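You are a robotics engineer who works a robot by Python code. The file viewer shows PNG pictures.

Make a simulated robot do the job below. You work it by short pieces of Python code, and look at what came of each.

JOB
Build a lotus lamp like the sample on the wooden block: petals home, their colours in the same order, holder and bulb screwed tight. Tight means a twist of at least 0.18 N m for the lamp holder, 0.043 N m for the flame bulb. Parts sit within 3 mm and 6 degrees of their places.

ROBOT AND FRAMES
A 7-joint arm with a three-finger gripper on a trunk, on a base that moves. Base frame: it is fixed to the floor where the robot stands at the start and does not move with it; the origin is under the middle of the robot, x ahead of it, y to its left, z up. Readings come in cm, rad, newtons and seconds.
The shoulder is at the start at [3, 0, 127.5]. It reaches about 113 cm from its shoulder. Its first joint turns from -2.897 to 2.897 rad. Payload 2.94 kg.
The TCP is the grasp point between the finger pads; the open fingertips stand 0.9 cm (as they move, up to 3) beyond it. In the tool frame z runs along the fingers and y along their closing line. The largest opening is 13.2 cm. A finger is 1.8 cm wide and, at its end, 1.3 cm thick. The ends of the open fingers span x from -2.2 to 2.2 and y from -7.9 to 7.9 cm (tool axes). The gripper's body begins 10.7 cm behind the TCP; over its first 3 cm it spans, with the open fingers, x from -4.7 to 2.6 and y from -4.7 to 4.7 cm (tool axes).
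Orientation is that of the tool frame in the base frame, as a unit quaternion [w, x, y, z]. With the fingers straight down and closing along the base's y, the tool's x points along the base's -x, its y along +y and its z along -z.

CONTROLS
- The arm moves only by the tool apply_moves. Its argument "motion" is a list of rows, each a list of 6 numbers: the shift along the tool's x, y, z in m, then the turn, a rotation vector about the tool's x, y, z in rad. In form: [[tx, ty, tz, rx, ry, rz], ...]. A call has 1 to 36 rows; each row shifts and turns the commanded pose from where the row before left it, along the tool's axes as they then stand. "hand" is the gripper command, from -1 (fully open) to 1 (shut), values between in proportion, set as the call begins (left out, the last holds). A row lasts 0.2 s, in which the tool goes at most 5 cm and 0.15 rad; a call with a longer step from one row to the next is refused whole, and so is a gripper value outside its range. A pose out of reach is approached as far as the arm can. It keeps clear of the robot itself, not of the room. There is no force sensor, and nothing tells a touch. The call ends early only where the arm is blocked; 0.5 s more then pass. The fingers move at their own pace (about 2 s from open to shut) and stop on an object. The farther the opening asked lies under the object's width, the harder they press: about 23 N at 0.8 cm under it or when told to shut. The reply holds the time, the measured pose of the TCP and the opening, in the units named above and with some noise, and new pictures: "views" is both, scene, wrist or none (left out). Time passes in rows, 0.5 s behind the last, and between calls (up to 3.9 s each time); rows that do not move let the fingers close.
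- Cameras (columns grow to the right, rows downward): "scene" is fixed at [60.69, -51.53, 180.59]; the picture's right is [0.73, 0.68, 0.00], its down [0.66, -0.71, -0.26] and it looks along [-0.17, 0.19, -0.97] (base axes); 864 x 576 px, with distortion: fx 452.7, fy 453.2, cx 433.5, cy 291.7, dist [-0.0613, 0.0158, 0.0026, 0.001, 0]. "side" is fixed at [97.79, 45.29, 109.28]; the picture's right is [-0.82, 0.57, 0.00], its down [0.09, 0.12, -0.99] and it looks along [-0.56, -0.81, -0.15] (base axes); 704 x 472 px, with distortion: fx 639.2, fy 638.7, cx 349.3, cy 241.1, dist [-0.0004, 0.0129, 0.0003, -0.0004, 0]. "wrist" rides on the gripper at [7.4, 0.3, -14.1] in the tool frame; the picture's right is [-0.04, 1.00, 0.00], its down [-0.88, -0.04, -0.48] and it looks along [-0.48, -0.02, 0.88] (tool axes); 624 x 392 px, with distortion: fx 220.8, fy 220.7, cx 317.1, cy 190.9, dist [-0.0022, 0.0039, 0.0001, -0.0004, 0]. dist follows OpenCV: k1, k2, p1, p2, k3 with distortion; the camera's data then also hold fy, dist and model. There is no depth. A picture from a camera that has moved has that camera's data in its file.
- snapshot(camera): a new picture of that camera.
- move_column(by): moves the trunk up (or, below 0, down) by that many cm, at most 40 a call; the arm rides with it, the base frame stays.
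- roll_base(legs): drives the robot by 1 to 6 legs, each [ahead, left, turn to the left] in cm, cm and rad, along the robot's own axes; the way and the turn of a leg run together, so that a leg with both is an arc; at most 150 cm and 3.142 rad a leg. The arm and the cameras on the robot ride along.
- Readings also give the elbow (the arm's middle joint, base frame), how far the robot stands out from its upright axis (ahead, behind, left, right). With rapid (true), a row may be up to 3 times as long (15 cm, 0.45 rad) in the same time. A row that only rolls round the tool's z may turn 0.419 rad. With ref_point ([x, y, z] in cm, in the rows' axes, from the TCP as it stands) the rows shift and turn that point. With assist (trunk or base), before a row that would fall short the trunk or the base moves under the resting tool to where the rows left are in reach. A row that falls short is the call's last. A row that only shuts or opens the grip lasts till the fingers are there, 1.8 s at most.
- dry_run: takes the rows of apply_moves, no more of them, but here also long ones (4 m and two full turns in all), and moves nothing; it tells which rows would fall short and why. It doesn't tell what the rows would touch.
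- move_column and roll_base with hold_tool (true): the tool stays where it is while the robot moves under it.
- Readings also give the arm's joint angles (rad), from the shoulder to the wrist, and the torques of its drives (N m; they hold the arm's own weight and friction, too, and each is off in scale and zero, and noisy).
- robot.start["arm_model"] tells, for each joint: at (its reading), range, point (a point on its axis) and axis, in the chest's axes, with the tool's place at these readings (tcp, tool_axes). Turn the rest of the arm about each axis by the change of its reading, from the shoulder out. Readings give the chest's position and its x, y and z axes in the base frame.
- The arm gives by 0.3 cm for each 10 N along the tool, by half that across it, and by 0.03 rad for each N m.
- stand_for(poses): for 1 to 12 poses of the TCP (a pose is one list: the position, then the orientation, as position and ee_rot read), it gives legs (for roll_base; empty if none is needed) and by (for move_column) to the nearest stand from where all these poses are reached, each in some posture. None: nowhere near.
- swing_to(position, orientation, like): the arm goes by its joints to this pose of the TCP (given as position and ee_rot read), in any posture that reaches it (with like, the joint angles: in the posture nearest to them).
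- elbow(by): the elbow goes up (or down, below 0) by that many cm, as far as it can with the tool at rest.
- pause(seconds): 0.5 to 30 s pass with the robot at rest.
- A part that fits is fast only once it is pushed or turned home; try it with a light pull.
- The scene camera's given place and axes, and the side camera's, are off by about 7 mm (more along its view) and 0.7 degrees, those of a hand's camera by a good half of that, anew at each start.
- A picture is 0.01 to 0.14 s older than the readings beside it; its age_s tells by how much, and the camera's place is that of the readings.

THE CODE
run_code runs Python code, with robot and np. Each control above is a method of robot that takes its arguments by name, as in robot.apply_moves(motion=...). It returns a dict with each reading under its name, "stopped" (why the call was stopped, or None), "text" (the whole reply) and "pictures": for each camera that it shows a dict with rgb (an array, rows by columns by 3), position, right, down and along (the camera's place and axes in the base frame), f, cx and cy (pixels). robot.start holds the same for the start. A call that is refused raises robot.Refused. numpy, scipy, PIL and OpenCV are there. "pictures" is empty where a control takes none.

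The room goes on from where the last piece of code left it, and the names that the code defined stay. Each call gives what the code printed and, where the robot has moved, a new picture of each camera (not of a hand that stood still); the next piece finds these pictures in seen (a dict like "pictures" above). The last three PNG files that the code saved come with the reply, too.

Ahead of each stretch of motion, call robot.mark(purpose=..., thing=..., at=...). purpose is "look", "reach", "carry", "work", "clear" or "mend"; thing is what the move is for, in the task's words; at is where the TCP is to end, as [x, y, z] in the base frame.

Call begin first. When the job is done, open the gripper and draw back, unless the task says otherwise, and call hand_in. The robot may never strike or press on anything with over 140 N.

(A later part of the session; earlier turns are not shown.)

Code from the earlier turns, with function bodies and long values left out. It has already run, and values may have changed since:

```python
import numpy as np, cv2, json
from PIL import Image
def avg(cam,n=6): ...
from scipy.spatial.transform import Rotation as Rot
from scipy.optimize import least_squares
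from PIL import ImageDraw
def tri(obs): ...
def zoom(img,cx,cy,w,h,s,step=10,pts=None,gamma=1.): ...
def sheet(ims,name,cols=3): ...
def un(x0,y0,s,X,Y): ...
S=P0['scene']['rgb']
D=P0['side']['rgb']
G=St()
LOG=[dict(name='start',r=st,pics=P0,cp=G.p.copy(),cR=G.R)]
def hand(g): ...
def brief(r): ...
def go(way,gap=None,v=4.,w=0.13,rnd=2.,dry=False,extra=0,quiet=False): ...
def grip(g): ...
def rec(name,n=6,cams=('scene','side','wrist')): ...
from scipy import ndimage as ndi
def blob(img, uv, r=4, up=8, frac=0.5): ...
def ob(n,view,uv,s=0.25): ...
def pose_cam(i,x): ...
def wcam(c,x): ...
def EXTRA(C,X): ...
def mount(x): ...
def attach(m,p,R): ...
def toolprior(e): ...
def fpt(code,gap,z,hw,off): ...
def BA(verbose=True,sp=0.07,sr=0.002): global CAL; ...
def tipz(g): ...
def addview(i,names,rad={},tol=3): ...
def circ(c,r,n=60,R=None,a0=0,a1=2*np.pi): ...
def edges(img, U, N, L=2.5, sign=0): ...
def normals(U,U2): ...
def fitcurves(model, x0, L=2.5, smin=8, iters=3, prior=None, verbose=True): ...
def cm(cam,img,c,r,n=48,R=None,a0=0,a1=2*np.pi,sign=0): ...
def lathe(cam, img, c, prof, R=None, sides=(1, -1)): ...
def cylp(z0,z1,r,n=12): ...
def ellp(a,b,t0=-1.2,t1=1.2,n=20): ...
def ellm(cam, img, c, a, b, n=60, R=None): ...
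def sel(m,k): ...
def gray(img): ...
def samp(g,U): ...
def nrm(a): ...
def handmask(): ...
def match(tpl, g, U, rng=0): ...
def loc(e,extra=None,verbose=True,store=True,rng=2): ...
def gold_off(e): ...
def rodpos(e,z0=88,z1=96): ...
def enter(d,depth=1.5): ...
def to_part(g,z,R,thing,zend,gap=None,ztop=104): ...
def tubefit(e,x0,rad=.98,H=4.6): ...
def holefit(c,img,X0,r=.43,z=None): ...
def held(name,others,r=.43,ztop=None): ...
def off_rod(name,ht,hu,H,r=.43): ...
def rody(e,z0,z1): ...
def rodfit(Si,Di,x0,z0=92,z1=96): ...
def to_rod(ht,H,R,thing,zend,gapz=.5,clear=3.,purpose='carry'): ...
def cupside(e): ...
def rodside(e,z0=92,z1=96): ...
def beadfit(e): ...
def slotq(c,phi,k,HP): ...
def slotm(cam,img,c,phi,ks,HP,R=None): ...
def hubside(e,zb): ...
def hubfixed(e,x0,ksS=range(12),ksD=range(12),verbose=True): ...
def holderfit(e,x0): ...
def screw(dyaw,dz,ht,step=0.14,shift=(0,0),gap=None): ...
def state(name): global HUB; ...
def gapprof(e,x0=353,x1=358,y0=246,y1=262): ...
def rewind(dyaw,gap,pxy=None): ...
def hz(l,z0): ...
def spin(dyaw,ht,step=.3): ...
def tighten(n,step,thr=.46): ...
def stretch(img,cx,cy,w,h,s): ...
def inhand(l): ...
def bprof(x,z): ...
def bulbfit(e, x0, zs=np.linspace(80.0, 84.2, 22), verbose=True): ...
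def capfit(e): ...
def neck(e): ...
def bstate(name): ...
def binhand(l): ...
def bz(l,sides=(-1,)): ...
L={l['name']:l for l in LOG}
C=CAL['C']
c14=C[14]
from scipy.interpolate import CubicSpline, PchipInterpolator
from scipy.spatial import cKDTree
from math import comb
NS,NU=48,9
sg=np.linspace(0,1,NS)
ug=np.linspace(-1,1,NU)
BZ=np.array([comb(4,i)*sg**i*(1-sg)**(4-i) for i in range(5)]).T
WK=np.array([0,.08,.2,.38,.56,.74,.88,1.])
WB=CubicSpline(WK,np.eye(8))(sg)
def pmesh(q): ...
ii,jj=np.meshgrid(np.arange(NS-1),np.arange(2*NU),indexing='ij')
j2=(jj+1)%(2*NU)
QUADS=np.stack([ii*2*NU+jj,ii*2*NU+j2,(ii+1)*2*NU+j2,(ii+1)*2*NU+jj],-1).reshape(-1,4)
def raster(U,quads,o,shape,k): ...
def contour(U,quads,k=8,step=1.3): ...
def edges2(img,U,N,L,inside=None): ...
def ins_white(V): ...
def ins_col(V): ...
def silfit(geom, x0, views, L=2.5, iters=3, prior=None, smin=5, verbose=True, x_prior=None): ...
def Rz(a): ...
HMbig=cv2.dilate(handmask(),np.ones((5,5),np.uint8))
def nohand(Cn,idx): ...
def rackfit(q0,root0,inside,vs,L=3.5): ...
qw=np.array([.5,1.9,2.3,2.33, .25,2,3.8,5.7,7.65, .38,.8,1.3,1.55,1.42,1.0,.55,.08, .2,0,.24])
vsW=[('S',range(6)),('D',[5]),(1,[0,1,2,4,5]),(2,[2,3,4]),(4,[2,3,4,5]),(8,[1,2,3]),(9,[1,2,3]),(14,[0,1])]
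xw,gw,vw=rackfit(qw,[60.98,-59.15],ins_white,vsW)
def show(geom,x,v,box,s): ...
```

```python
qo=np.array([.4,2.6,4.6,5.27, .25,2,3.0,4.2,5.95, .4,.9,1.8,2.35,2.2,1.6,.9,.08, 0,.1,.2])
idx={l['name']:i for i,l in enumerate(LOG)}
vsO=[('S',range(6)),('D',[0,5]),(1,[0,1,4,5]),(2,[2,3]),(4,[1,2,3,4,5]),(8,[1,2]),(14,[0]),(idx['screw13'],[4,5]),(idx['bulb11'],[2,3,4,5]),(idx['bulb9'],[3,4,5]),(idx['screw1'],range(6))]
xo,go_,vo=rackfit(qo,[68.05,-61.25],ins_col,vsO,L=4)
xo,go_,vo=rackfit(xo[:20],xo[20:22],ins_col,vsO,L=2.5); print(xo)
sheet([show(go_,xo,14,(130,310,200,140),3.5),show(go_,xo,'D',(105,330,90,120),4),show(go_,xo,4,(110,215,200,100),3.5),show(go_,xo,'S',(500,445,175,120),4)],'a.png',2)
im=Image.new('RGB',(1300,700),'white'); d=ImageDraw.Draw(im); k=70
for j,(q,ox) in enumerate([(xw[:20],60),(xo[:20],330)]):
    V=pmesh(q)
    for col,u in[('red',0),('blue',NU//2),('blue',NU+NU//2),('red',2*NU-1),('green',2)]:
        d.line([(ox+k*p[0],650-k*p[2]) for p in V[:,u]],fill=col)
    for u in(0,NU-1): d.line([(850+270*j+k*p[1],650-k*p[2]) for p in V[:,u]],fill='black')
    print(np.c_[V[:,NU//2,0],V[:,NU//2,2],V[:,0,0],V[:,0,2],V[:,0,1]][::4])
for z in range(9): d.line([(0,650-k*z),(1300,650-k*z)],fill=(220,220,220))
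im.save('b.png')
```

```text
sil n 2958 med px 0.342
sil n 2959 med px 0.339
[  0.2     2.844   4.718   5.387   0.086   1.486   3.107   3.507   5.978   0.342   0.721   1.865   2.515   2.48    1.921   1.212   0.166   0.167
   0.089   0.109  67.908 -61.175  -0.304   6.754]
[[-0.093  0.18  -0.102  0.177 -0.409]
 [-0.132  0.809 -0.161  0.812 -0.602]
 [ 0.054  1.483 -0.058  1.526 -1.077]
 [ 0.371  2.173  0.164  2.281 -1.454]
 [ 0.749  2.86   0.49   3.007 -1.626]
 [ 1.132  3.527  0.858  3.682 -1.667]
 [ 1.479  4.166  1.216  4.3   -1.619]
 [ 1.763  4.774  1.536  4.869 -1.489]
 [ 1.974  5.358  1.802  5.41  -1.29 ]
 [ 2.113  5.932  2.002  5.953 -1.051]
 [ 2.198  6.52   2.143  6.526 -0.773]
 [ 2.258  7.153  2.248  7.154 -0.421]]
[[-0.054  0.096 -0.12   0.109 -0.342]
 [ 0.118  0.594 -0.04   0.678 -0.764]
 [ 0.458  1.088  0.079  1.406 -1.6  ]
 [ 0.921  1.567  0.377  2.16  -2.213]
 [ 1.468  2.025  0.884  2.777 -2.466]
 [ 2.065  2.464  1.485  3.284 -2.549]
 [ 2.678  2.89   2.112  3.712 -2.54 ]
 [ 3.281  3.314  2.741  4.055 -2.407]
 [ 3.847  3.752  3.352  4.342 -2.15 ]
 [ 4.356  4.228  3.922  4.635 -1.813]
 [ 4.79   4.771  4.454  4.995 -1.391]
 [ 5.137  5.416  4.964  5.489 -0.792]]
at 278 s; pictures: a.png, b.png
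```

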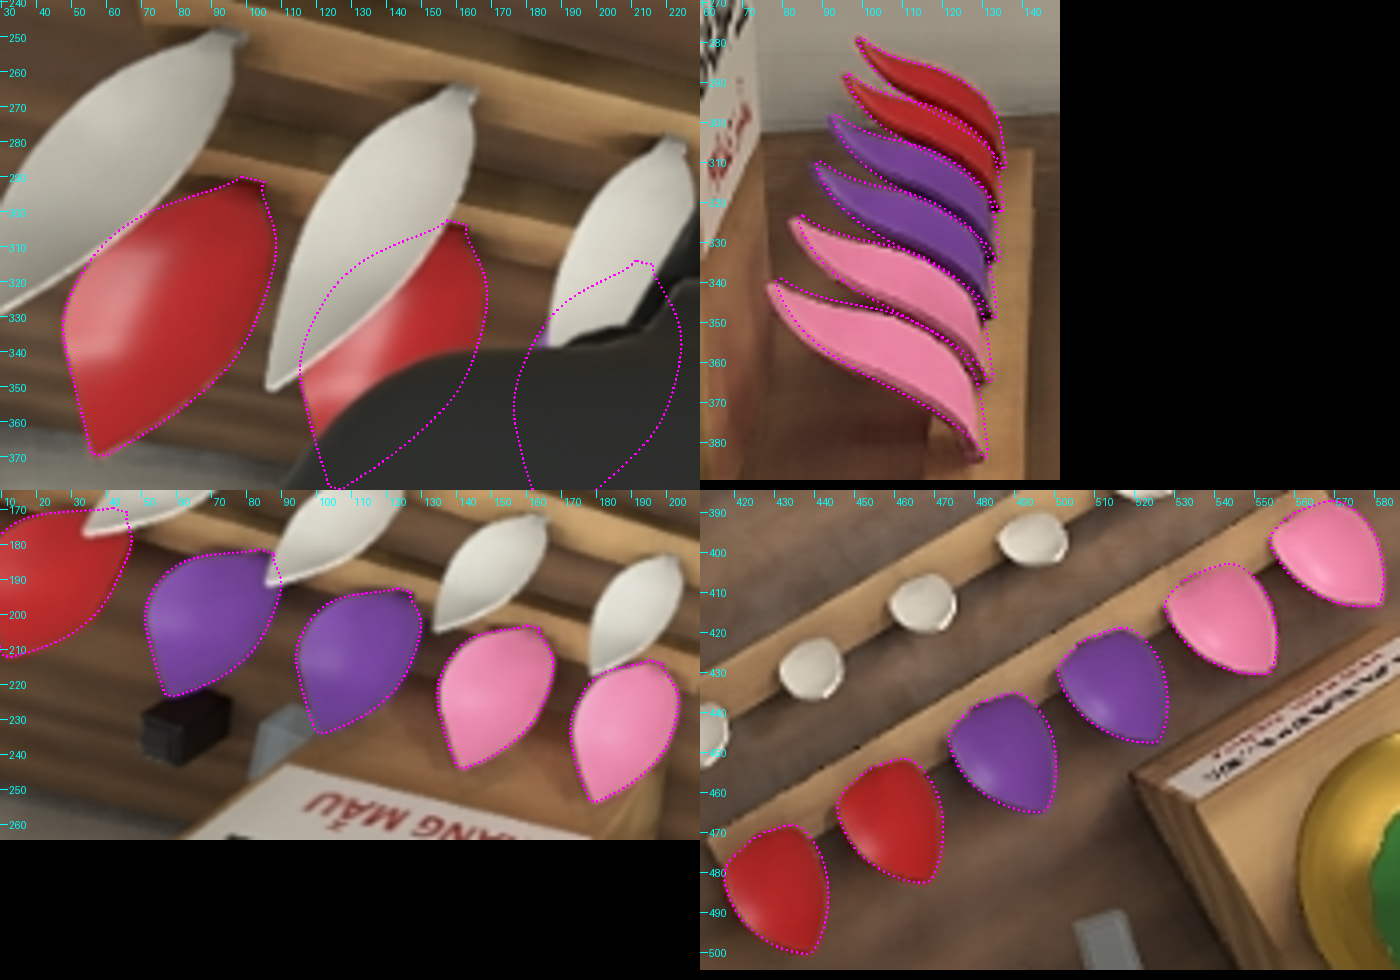

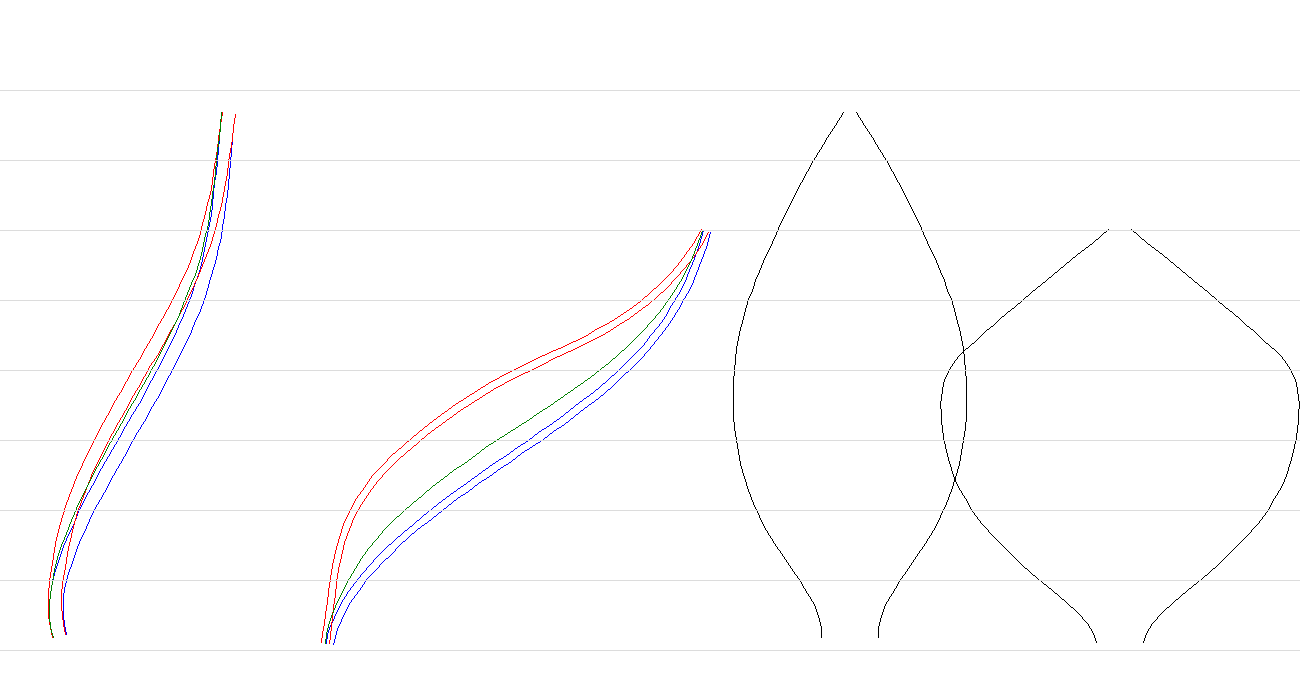

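```python
nR=np.array([np.cos(-.305),np.sin(-.305),0]); tR=np.array([-nR[1],nR[0],0]); O0=np.array([xo[20],xo[21],79.1])
def rk(P): P=np.asarray(P)-O0; return np.stack([P@nR,P@tR,P[...,2]],-1)
for n,obs in [('top front +t',[('D',(71,240.5)),('S',(536,463))]),('top front near',[('D',(55,263.3)),('S',(607,420))]),('bot front far',[('D',(77,325)),('S',(519.7,456))]),('bot front near',[('D',(62.5,404)),('S',(584,418.5))])]:
    P,r_=tri([(C[v],np.array(u)) for v,u in obs]); print(n,P,rk(P),r_)
for u in[(536,463),(607,420),(583,545)]: P=C['S'].onz(np.array(u),95.5); print(P,rk(P))
P,r_=tri([(C['S'],un(500,390,5,703,228)),(C['D'],un(0,20,5,258,124))]); print('sample purple tip',P,rk(P))
x=fitcurves(lambda x:[cm(C['S'],S,[x[0],x[1],x[2]],6.37,40,a0=2.2,a1=5.6)],[90.2,-40.5,96.2],L=4); print(rk(x))
zoom(S,740,340,248,200,5,step=20).save('a.png')
zoom(LOG[idx['bulb4']]['pics']['wrist']['rgb'],110,230,220,200,5,step=20).save('b.png')
```

```text
top front +t [ 80.482 -45.086  94.581] [ 7.163 19.122 15.481] [array([0.1, 0. ]), array([0., 0.])]
top front near [ 85.317 -30.191  94.421] [ 7.302 34.781 15.321] [array([-1.1, -0.2]), array([-0.4, -0.5])]
bot front far [ 80.053 -45.524  82.626] [ 6.885 18.575  3.526] [array([2.1, 0.1]), array([0.8, 1.2])]
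bot front near [ 85.768 -29.462  78.243] [ 7.513 35.612 -0.857] [array([-2.2, -0.1]), array([-0.7, -0.9])]
[ 80.266 -45.151  95.5  ] [ 6.976 18.995 16.4  ]
[ 85.129 -30.471  95.5  ] [ 7.207 34.458 16.4  ]
[ 95.104 -49.96   95.5  ] [22.574 18.864 16.4  ]
sample purple tip [ 83.22  -34.604 118.611] [ 6.627 29.943 39.511]
fit [ 90.23  -40.189  95.276] n 40 med px 0.3019067446101715
[14.99  26.721 16.176]
at 278 s; pictures: a.png, b.png
```

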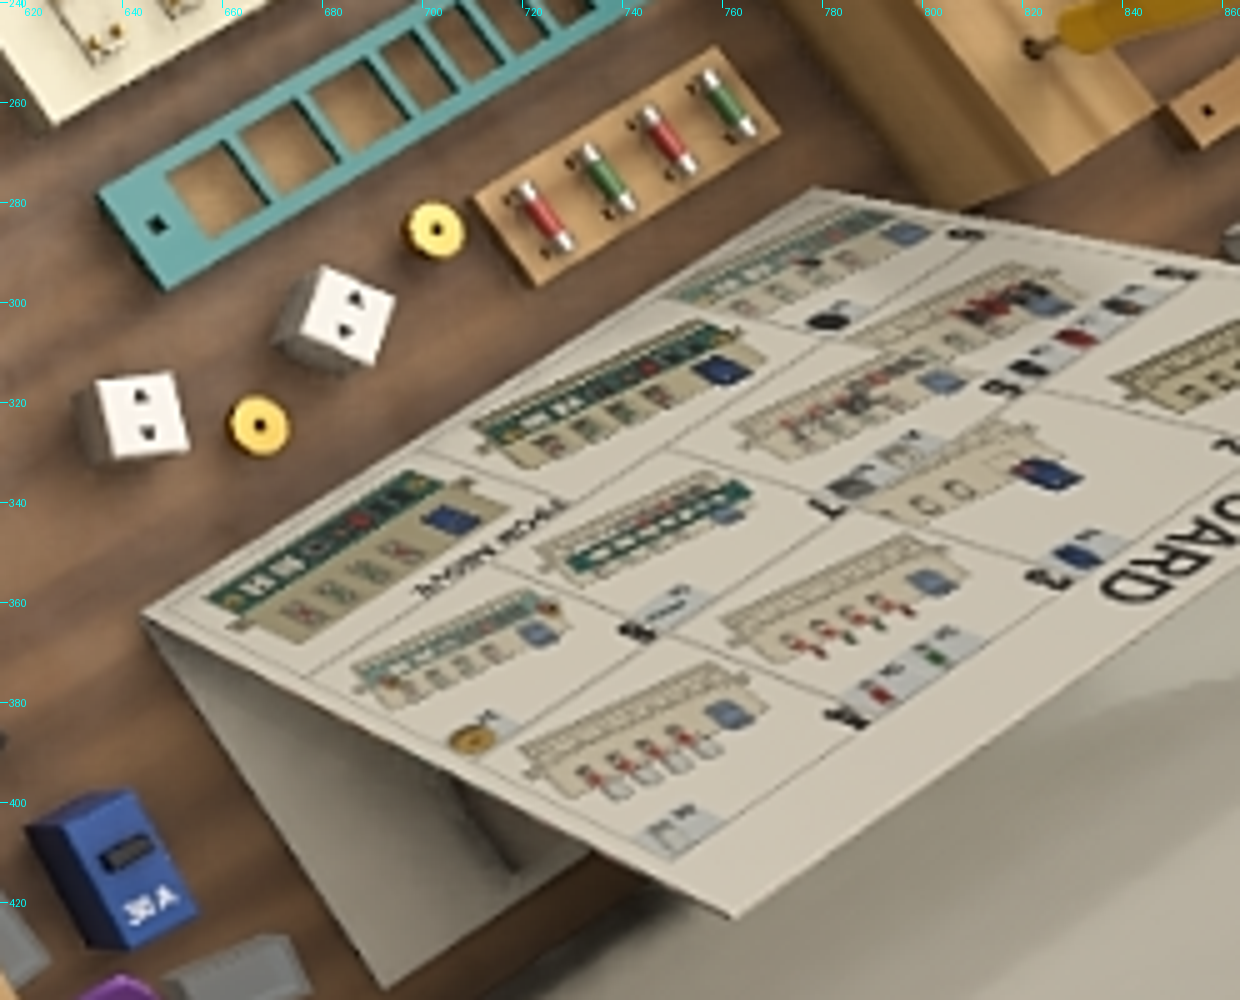

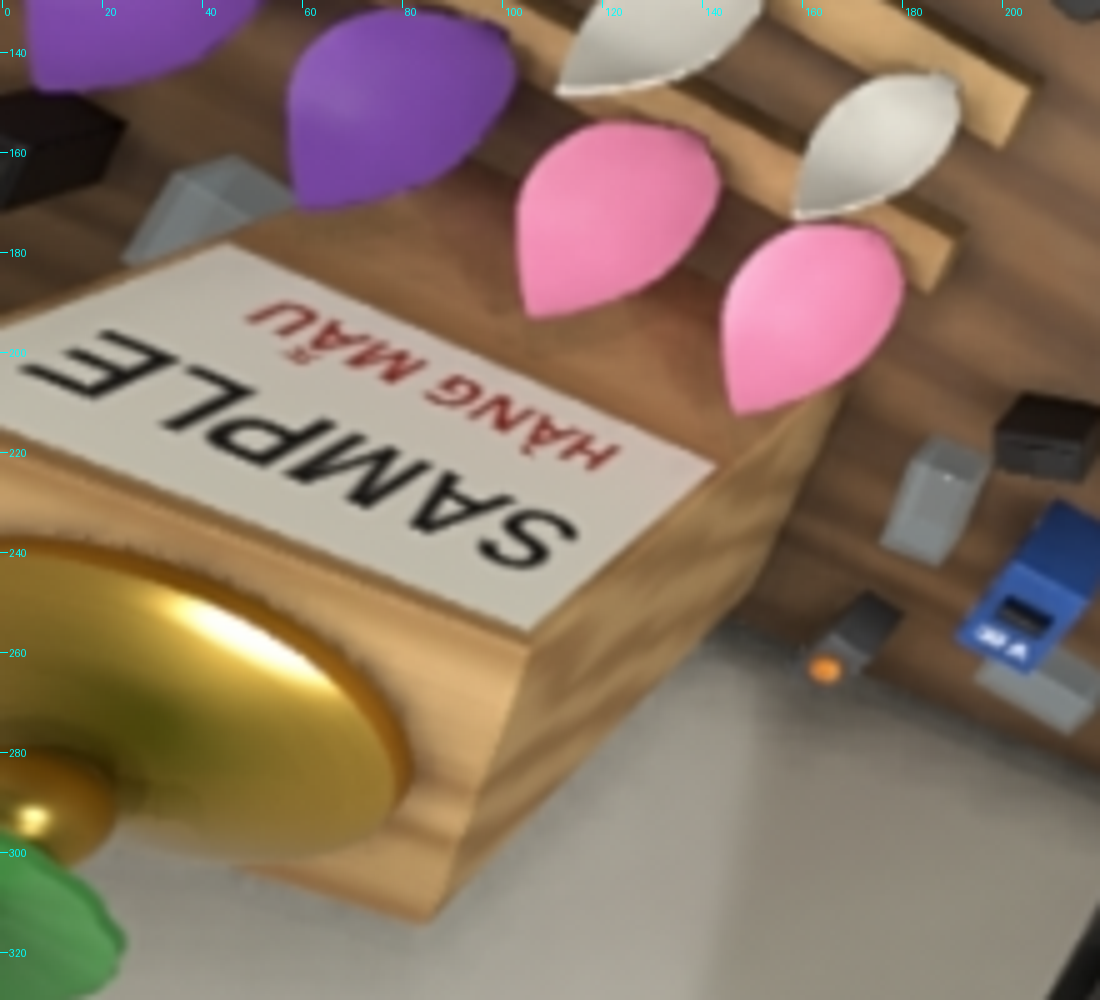

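```python
e=rec('prepetal',6)
from PIL import Image
Si=e['pics']['scene']['rgb'];Di=e['pics']['side']['rgb']
Image.fromarray(np.clip(Si,0,255).astype(np.uint8)).resize((1728,1152),Image.LANCZOS).save('a.png')
Image.fromarray(np.clip(Di,0,255).astype(np.uint8)).resize((1408,944),Image.LANCZOS).save('b.png')
print(robot.start['arm_model'])
print(G.last['text'])
```

```text
{'at': [1.30027, 0.22742, 0.46897, 1.8038, 0.0, 0.63966, -1.30044], 'range': [[-2.86234, 2.86234], [-1.46608, 2.05949], [-0.45379, 1.65806], [0.03491, 2.56563], [-2.86234, 2.86234], [-2.00713, 2.00713], [-3.00197, 3.00197]], 'point': [[2.83, 0.31, -17.69], [2.8, 0.36, 0.11], [4.12, -4.44, 21.91], [8.78, -21.29, 36.45], [11.79, -32.14, 28.39], [16.31, -48.39, 5.95], [16.33, -48.42, -1.05]], 'axis': [[0.0015, -0.0028, -1.0], [0.9637, 0.2672, 0.0007], [0.9637, 0.2672, 0.0007], [0.9637, 0.2672, 0.0007], [0.1611, -0.5788, -0.7994], [0.9636, 0.2672, 0.0007], [0.002, -0.0046, -1.0]], 'slides': [False, False, False, False, False, False, False], 'tcp': [16.37, -48.51, -20.85], 'tool_axes': [[-1.0, -0.0001, -0.002], [-0.0001, 1.0, -0.0046], [0.002, -0.0046, -1.0]]}
time: 275.8
position: [60.04, -5.98, 103.75]
ee_rot: [0.001, 0.981, 0.195, -0.002]
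finger_gap: 2.38
joint angles: [0.105, 0.358, 0.497, 1.6, -0.002, 0.682, 2.648]
joint torques: [-1.11, -25.39, -19.73, -9.29, 0.08, 0.68, 0.51]
elbow: [30.49, -3.16, 160.09]
joints allow a turn about the tool's z of: [0.349, -5.585]
trunk travel left (down, up): [-34.1, 19.9]
robot x, y, heading: [0.35, -0.09, -0.002]
stands out: [69.5, 27.0, 27.0, 27.0]
chest position: [0.68, -0.01, 127.63]
chest axes: [[1.0, 0.0, -0.0051], [0.0, 1.0, -0.0002], [0.0051, 0.0002, 1.0]]
at 278 s; pictures: a.png, b.png
```

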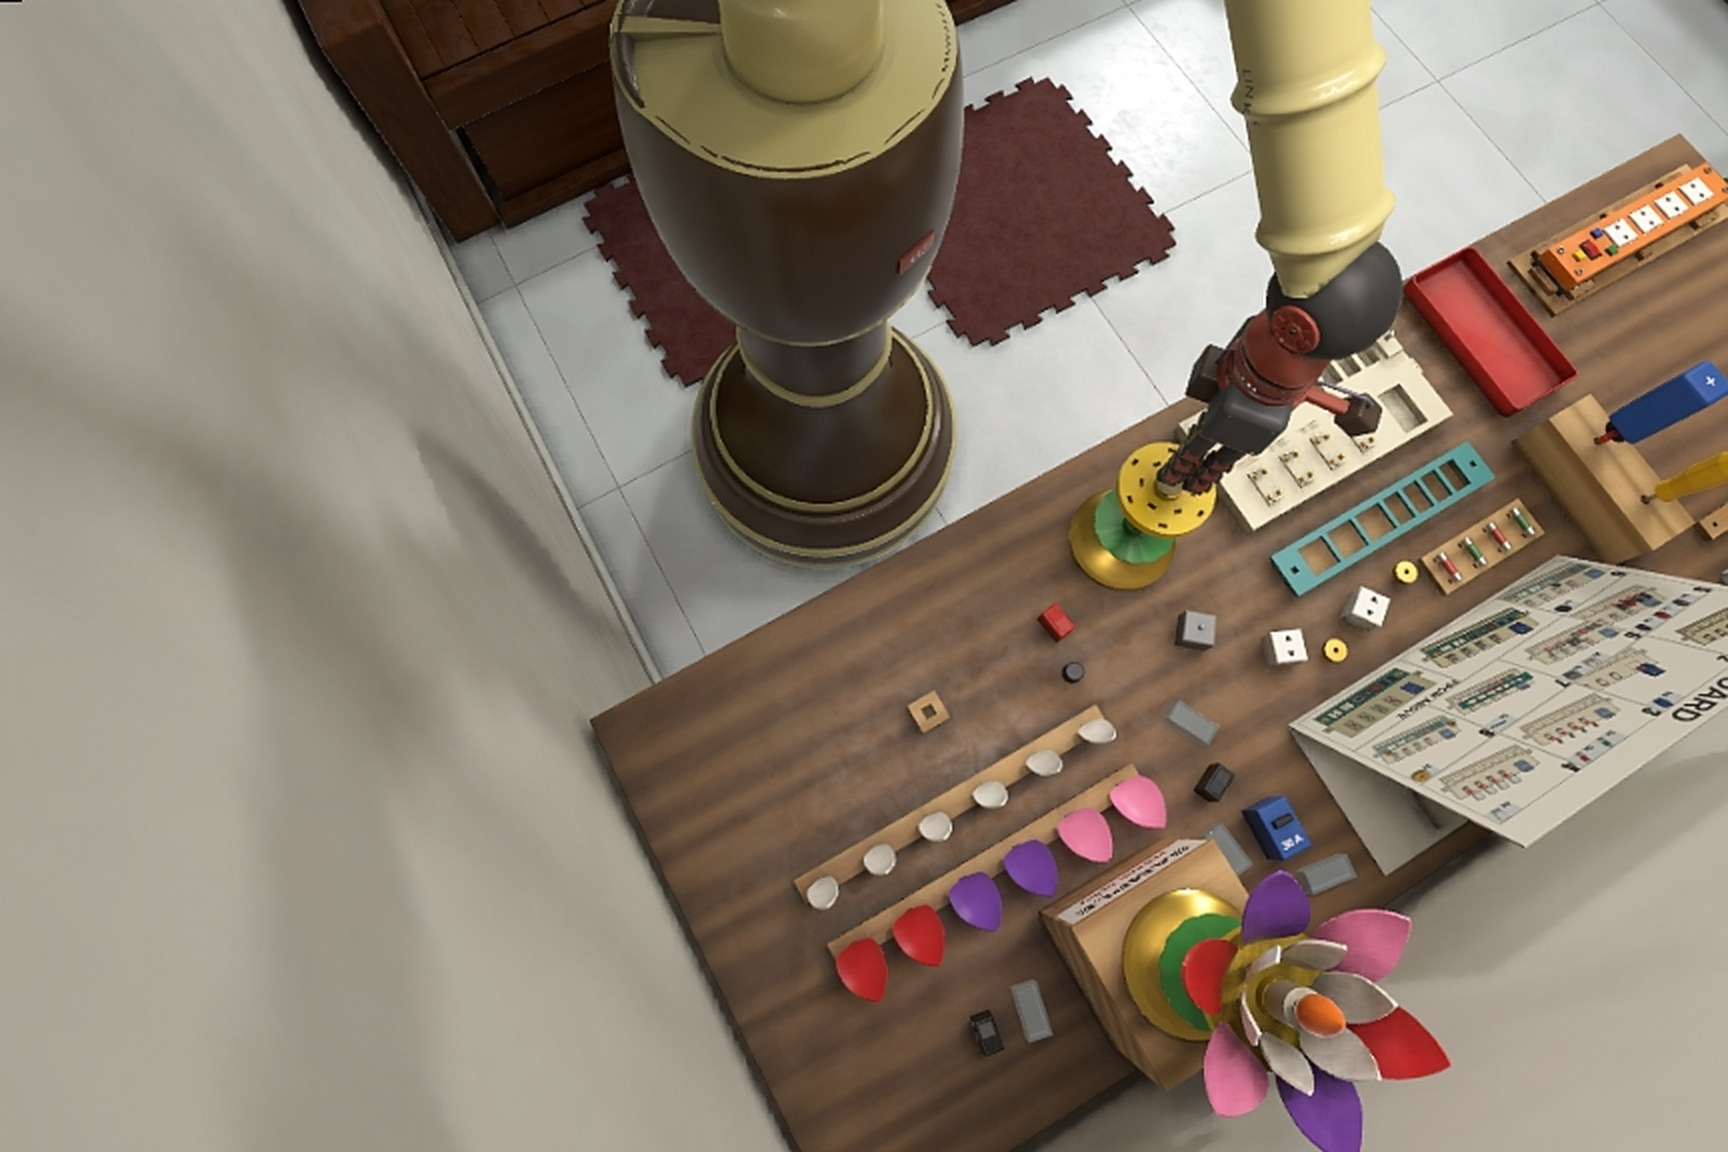

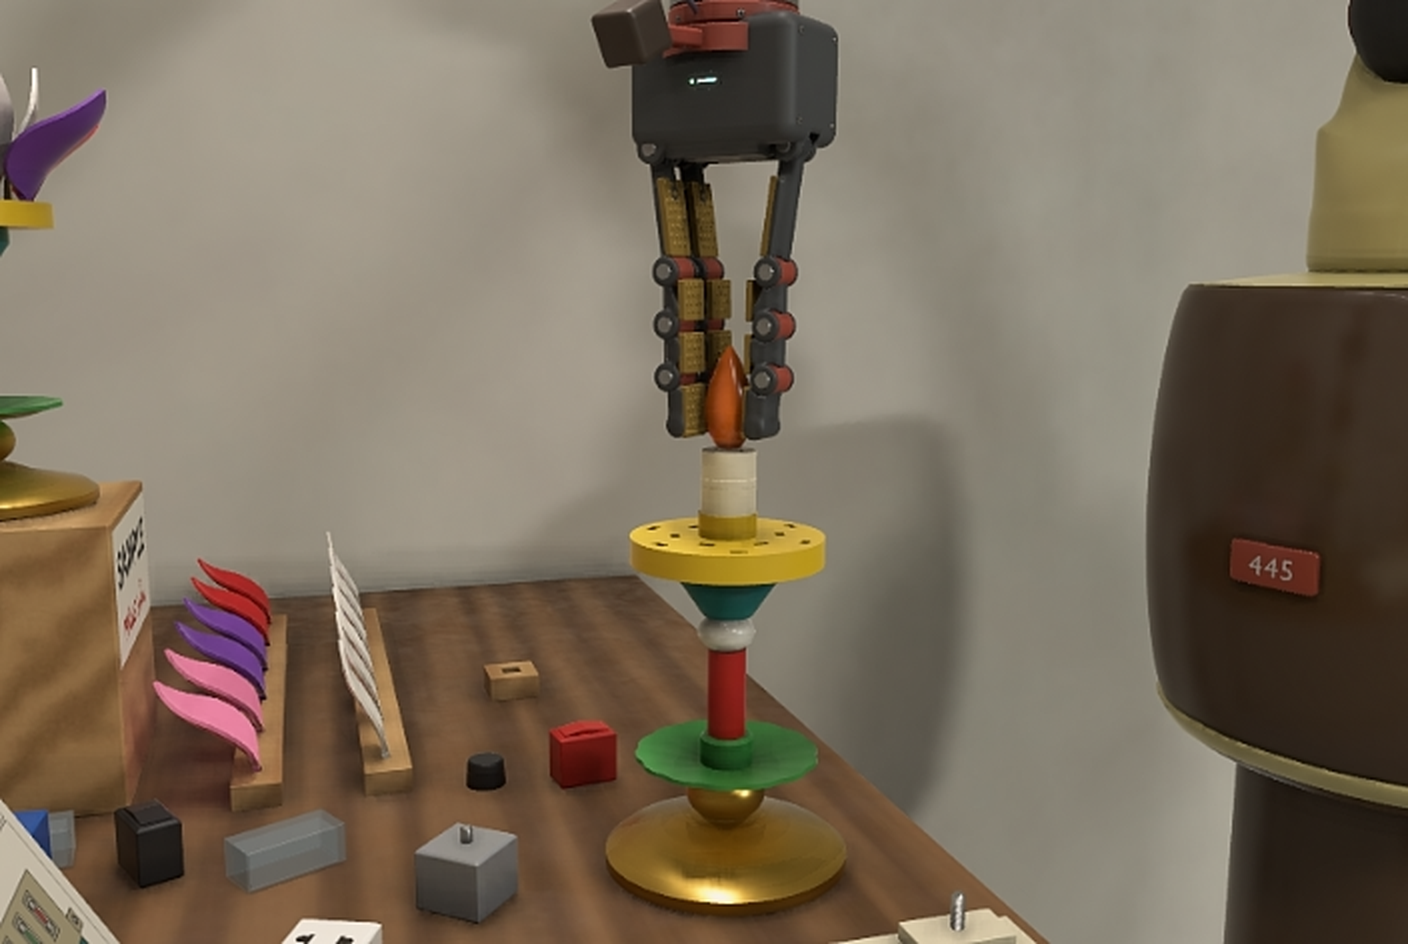

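```python
AM=robot.start['arm_model']; print([k for k in G.last.keys()])
def fk(q,cp,cA):
    # returns joint points, axes, tcp, tool R in base frame
    P=[np.array(p,float) for p in AM['point']]+[np.array(AM['tcp'],float)]; A=[np.array(a,float) for a in AM['axis']]; T=np.array(AM['tool_axes'],float).T
    for i in range(7):
        R=Rot.from_rotvec(A[i]/np.linalg.norm(A[i])*(q[i]-AM['at'][i]))
        for j in range(i+1,8): P[j]=P[i]+R.apply(P[j]-P[i])
        for j in range(i+1,7): A[j]=R.apply(A[j])
        T=R.as_matrix()@T
    cA=np.array(cA).T
    return np.array(P)@cA.T+cp,np.array(A)@cA.T,cA@T
r=G.last
kj=[k for k in r if 'joint' in k or 'chest' in k]; print({k:r[k] for k in kj})
cS=C['S'];cD=C['D']
print('table corner',cS.onz([296,360],77.7),cS.onz([580,208],77.7),cS.onz([395,574],77.7))
print('wall base',cS.onz([240,150],0),cS.onz([325,338],0))
print([ (i,e['name']) for i,e in enumerate(LOG)])
```

```text
['stopped', 'text', 'time', 'position', 'ee_rot', 'finger_gap', 'joint angles', 'joint torques', 'elbow', "joints allow a turn about the tool's z of", 'trunk travel left (down, up)', 'robot x, y, heading', 'stands out', 'chest position', 'chest axes', 'pictures']
{'joint angles': [0.105, 0.358, 0.497, 1.6, -0.002, 0.682, 2.648], 'joint torques': [-1.11, -25.39, -19.73, -9.29, 0.08, 0.68, 0.51], "joints allow a turn about the tool's z of": [0.349, -5.585], 'chest position': [0.68, -0.01, 127.63], 'chest axes': [[1.0, 0.0, -0.0051], [0.0, 1.0, -0.0002], [0.0051, 0.0002, 1.0]]}
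table corner [ 29.778 -64.396  77.7  ] [53.773 10.203 77.7  ] [ 77.116 -80.454  77.7  ]
wall base [-84.517 -27.304   0.   ] [  8.569 -59.95    0.   ]
[(0, 'start'), (1, 'look1'), (2, 'gold_pre'), (3, 'gold_grip'), (4, 'gold_hover'), (5, 'gold_hover2'), (6, 'gold_in'), (7, 'gold_low'), (8, 'green_pre'), (9, 'green_grip'), (10, 'green_hover'), (11, 'green_in'), (12, 'green_low'), (13, 'red_pre'), (14, 'red_grip'), (15, 'red_hover'), (16, 'red_in'), (17, 'red_in2'), (18, 'red_in3'), (19, 'white_pre'), (20, 'white_grip'), (21, 'white_hover'), (22, 'white_in'), (23, 'teal_pre'), (24, 'teal_grip'), (25, 'teal_hover'), (26, 'teal_in'), (27, 'yellow_pre'), (28, 'teal2_grip'), (29, 'teal_hover2'), (30, 'teal_in2'), (31, 'yellow_pre'), (32, 'yellow_grip'), (33, 'yellow_hover'), (34, 'yellow_in'), (35, 'yellow_in2'), (36, 'yellow_in3'), (37, 'yellow_in4'), (38, 'yellow_in5'), (39, 'yellow_in6'), (40, 'yellow_low'), (41, 'yellow_free'), (42, 'holder_pre'), (43, 'holder_grip'), (44, 'holder_hover'), (45, 'holder_on'), (46, 'holder_on2'), (47, 'screw1'), (48, 'screw2'), (49, 'screw3'), (50, 'screw4'), (51, 'screw5'), (52, 'screw6'), (53, 'screw7'), (54, 'screw8'), (55, 'regrip'), (56, 'screw9'), (57, 'screw10'), (58, 'screw11'), (59, 'screw12'), (60, 'screw13'), (61, 'screw14'), (62, 'bulb_pre'), (63, 'bulb_grip'), (64, 'bulb_hover'), (65, 'bulb_in'), (66, 'bulb_in2'), (67, 'bulb1'), (68, 'bulb2'), (69, 'bulb3'), (70, 'bulb4'), (71, 'bulb5'), (72, 'bulb6'), (73, 'bulb7'), (74, 'bulb7'), (75, 'bulb8'), (76, 'bulb9'), (77, 'bulb10'), (78, 'bulb10'), (79, 'bulb10'), (80, 'bulb10'), (81, 'bulb11'), (82, 'prepetal')]
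at 278 s; pictures: none, as the robot has not moved
```

```python
def fkr(r): return fk(r['joint angles'],np.array(r['chest position']),r['chest axes'])
P,A,T=fkr(G.last); print(P.round(1))
def sph(c,p,rad,n=60):
    d=p-c.C; d/=np.linalg.norm(d); a=np.cross(d,[0,0,1.]); a/=np.linalg.norm(a); b=np.cross(d,a); t=np.linspace(0,2*np.pi,n)
    return c.proj(p+rad*(np.cos(t)[:,None]*a+np.sin(t)[:,None]*b))
w=P[5]; fa=(P[3]-P[5]);fa/=np.linalg.norm(fa)
pts=[(sph(cS,w,4.),(0,255,0)),(sph(cS,w,5.),(255,0,255)),(sph(cS,w+fa*8,3.),(0,255,255)),(sph(cS,w+fa*16,3.),(0,255,255))]
a=zoom(Si,650,160,200,220,5,step=20,pts=pts)
b=zoom(Di,370,110,200,220,5,step=20,pts=[(sph(cD,w,4.),(0,255,0))])
sheet([a,b],'a.png')
zoom(Si,655,505,170,150,7).save('b.png')
# pictures where the hand was low and the wrist is seen from the side
sheet([zoom(L['holder_pre']['pics']['side']['rgb'],352,236,704,472,1.3,step=50) if isinstance(L,dict) else zoom(LOG[42]['pics']['side']['rgb'],352,236,704,472,1.3,step=50),zoom(LOG[63]['pics']['side']['rgb'],352,236,704,472,1.3,step=50)],'c.png')
```

```text
[[  3.4   0.3 109.9]
 [  3.5   0.3 127.7]
 [ 11.4  -0.4 148.6]
 [ 30.9  -2.4 160.1]
 [ 42.4  -3.7 152.5]
 [ 60.   -5.6 130.7]
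 [ 60.   -5.6 123.7]
 [ 60.   -5.7 103.9]]
at 278 s; pictures: a.png, b.png, c.png
```

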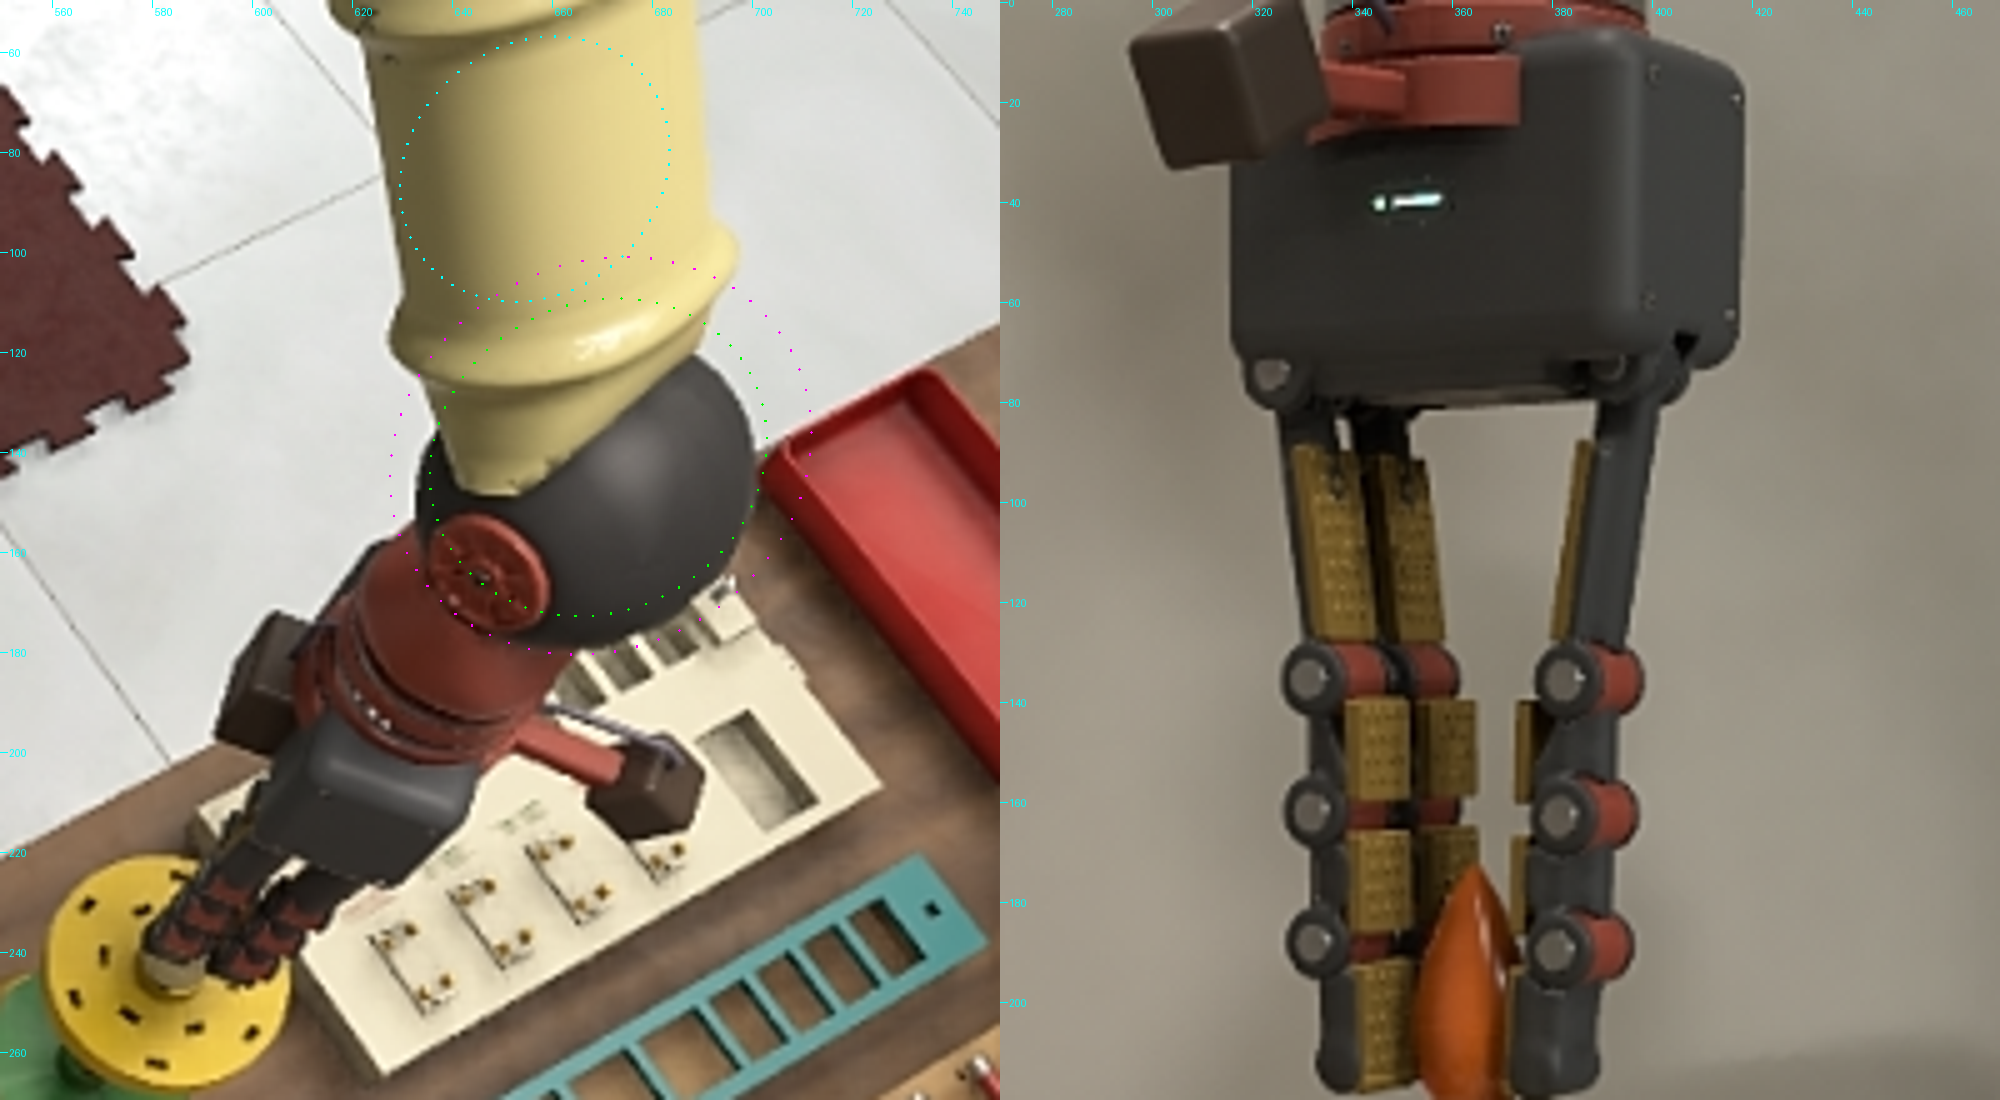

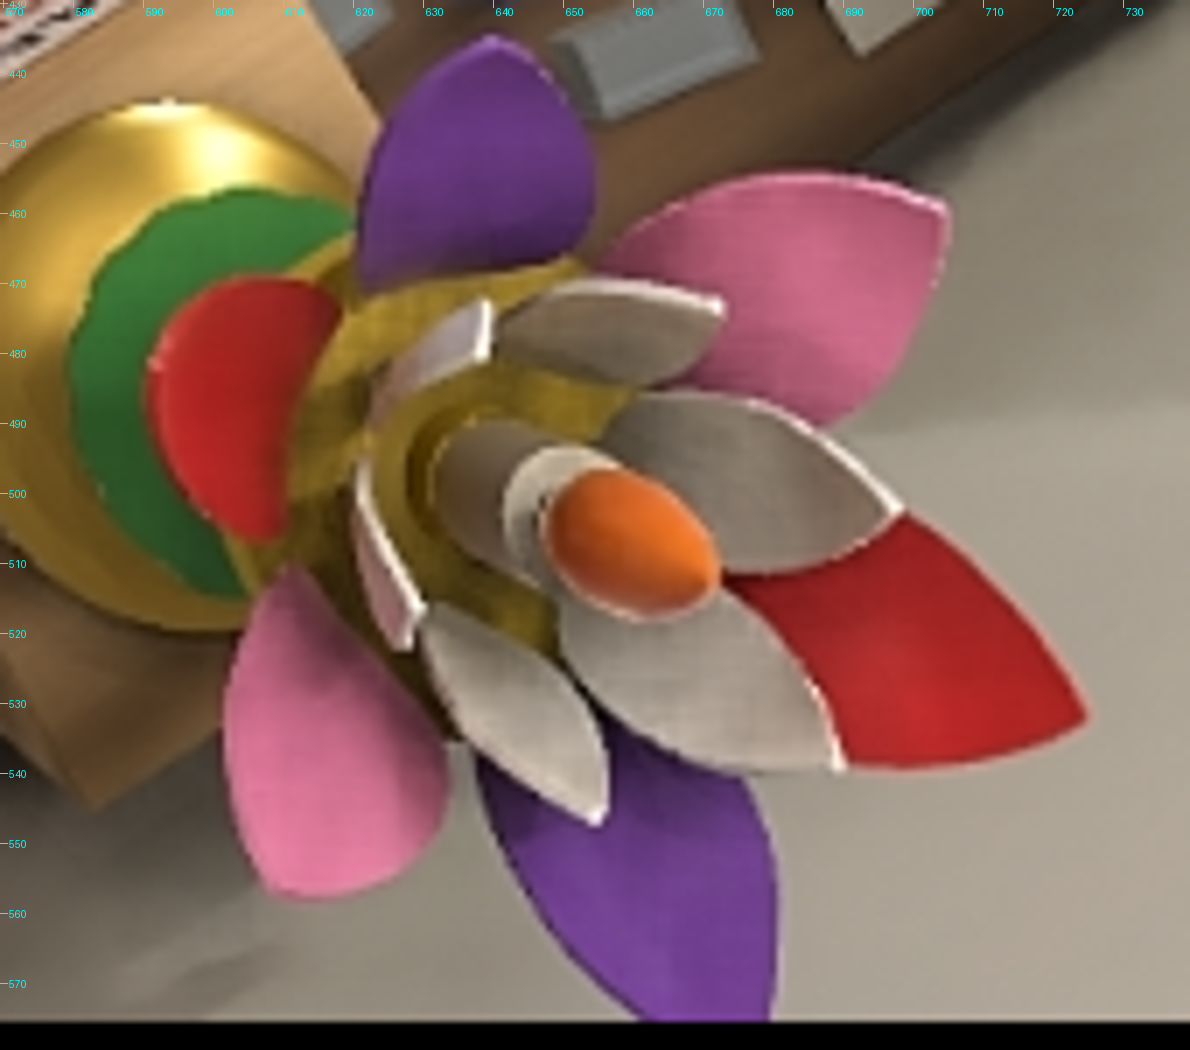

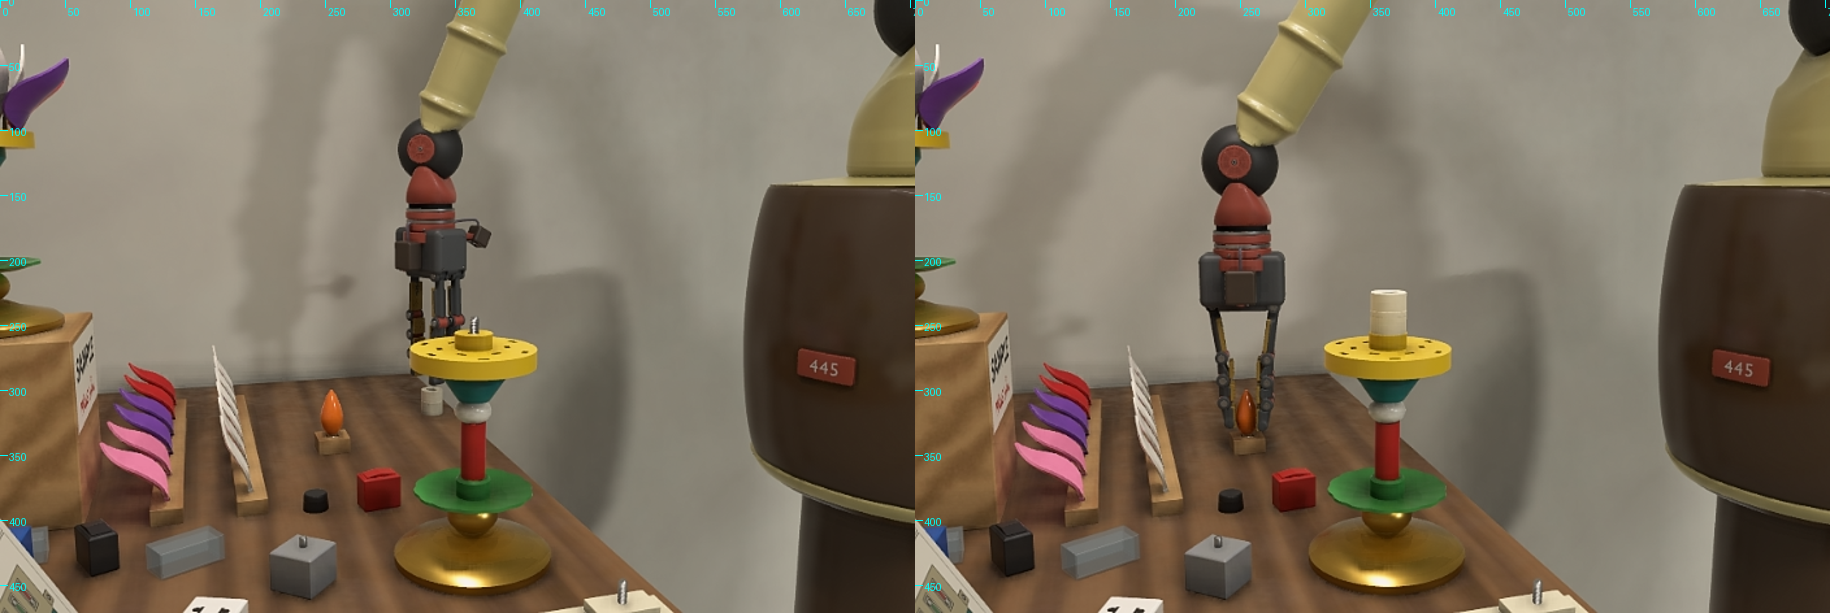

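```python
e=LOG[-1]; Sp=avg('scene',16)['rgb']; Dp=avg('side',16)['rgb']
tips=[cS.onz(u,118.1) for u in [(640,434.5),(705,459),(725,532),(608,557),(590.5,481)]]
print(np.round(tips,1))
def smp(q,c,phi):
    V=pmesh(q).reshape(-1,3)+[4.18,0,0]
    return [(np.array(c)+Rz(phi+k*np.pi/3).apply(V),QUADS) for k in range(6)]
def rackg(q,x):
    V=pmesh(q).reshape(-1,3); R=Rz(x[2]); t=R.apply([0,1,0]); W_=R.apply(V)
    return [(np.array([x[0],x[1],79.1])+t*x[3]*k+W_,QUADS) for k in range(6)]
c0=np.array([90.2,-40.2,112.1]); d=np.array(tips)-c0; print(np.degrees(np.arctan2(d[:,1],d[:,0]))%60,np.hypot(d[:,0],d[:,1]))
geom=lambda x:smp(x[:20],x[24:27],x[27])+rackg(x[:20],x[20:24])
x0=np.r_[xo,c0,np.radians(np.median(np.degrees(np.arctan2(d[:,1],d[:,0]))%60))]
a=zoom(Sp,655,505,170,150,6,pts=[contour(cS.proj(V),Q)[0] for V,Q in geom(x0)[:6]])
b=zoom(Dp,40,70,100,110,8,pts=[contour(cD.proj(V),Q)[0] for V,Q in geom(x0)[:6]])
sheet([a,b],'a.png')
```

```text
[[ 83.3 -34.4 118.1]
 [ 91.8 -30.9 118.1]
 [ 99.1 -36.6 118.1]
 [ 89.4 -49.3 118.1]
 [ 82.  -43.6 118.1]]
[20.116 20.177 22.237 24.87  22.569] [9.03  9.416 9.584 9.107 8.931]
at 278 s; pictures: none, as the robot has not moved
```

```python
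import os; print(os.getcwd(), os.listdir('.'))
def ins_cs(V):
    r,g,b=V[...,0],V[...,1],V[...,2]; mx=V.max(-1)+1
    return np.clip((np.maximum((b-g)/mx-.04,(r-2.3*g)/mx))/.08,0,1)
views=[(cS,Sp,k,ins_cs,None) for k in range(6)]
pr=np.r_[[1e-4]*24,1,1,.5,.1]
x1=silfit(geom,x0,views,L=5,iters=4,prior=pr); print(x1[24:],np.degrees(x1[27]))
a=zoom(Sp,655,505,170,150,6,pts=[contour(cS.proj(V),Q)[0] for V,Q in geom(x1)[:6]])
b=zoom(Dp,40,70,100,110,8,pts=[contour(cD.proj(V),Q)[0] for V,Q in geom(x1)[:6]])
sheet([a,b],'s1.png')
```

```text
/workdir/runs/start0 ['now.json', '.link', '.new', 'a.png', '.mark', 'c.png', '.shown', 'printed.txt', 'pics', 'b.png']
sil n [54, 71, 84, 78, 77, 57] med px 0.232
[ 91.657 -39.679 109.507   0.39 ] 22.366686133343432
at 278 s; pictures: none, as the robot has not moved
```

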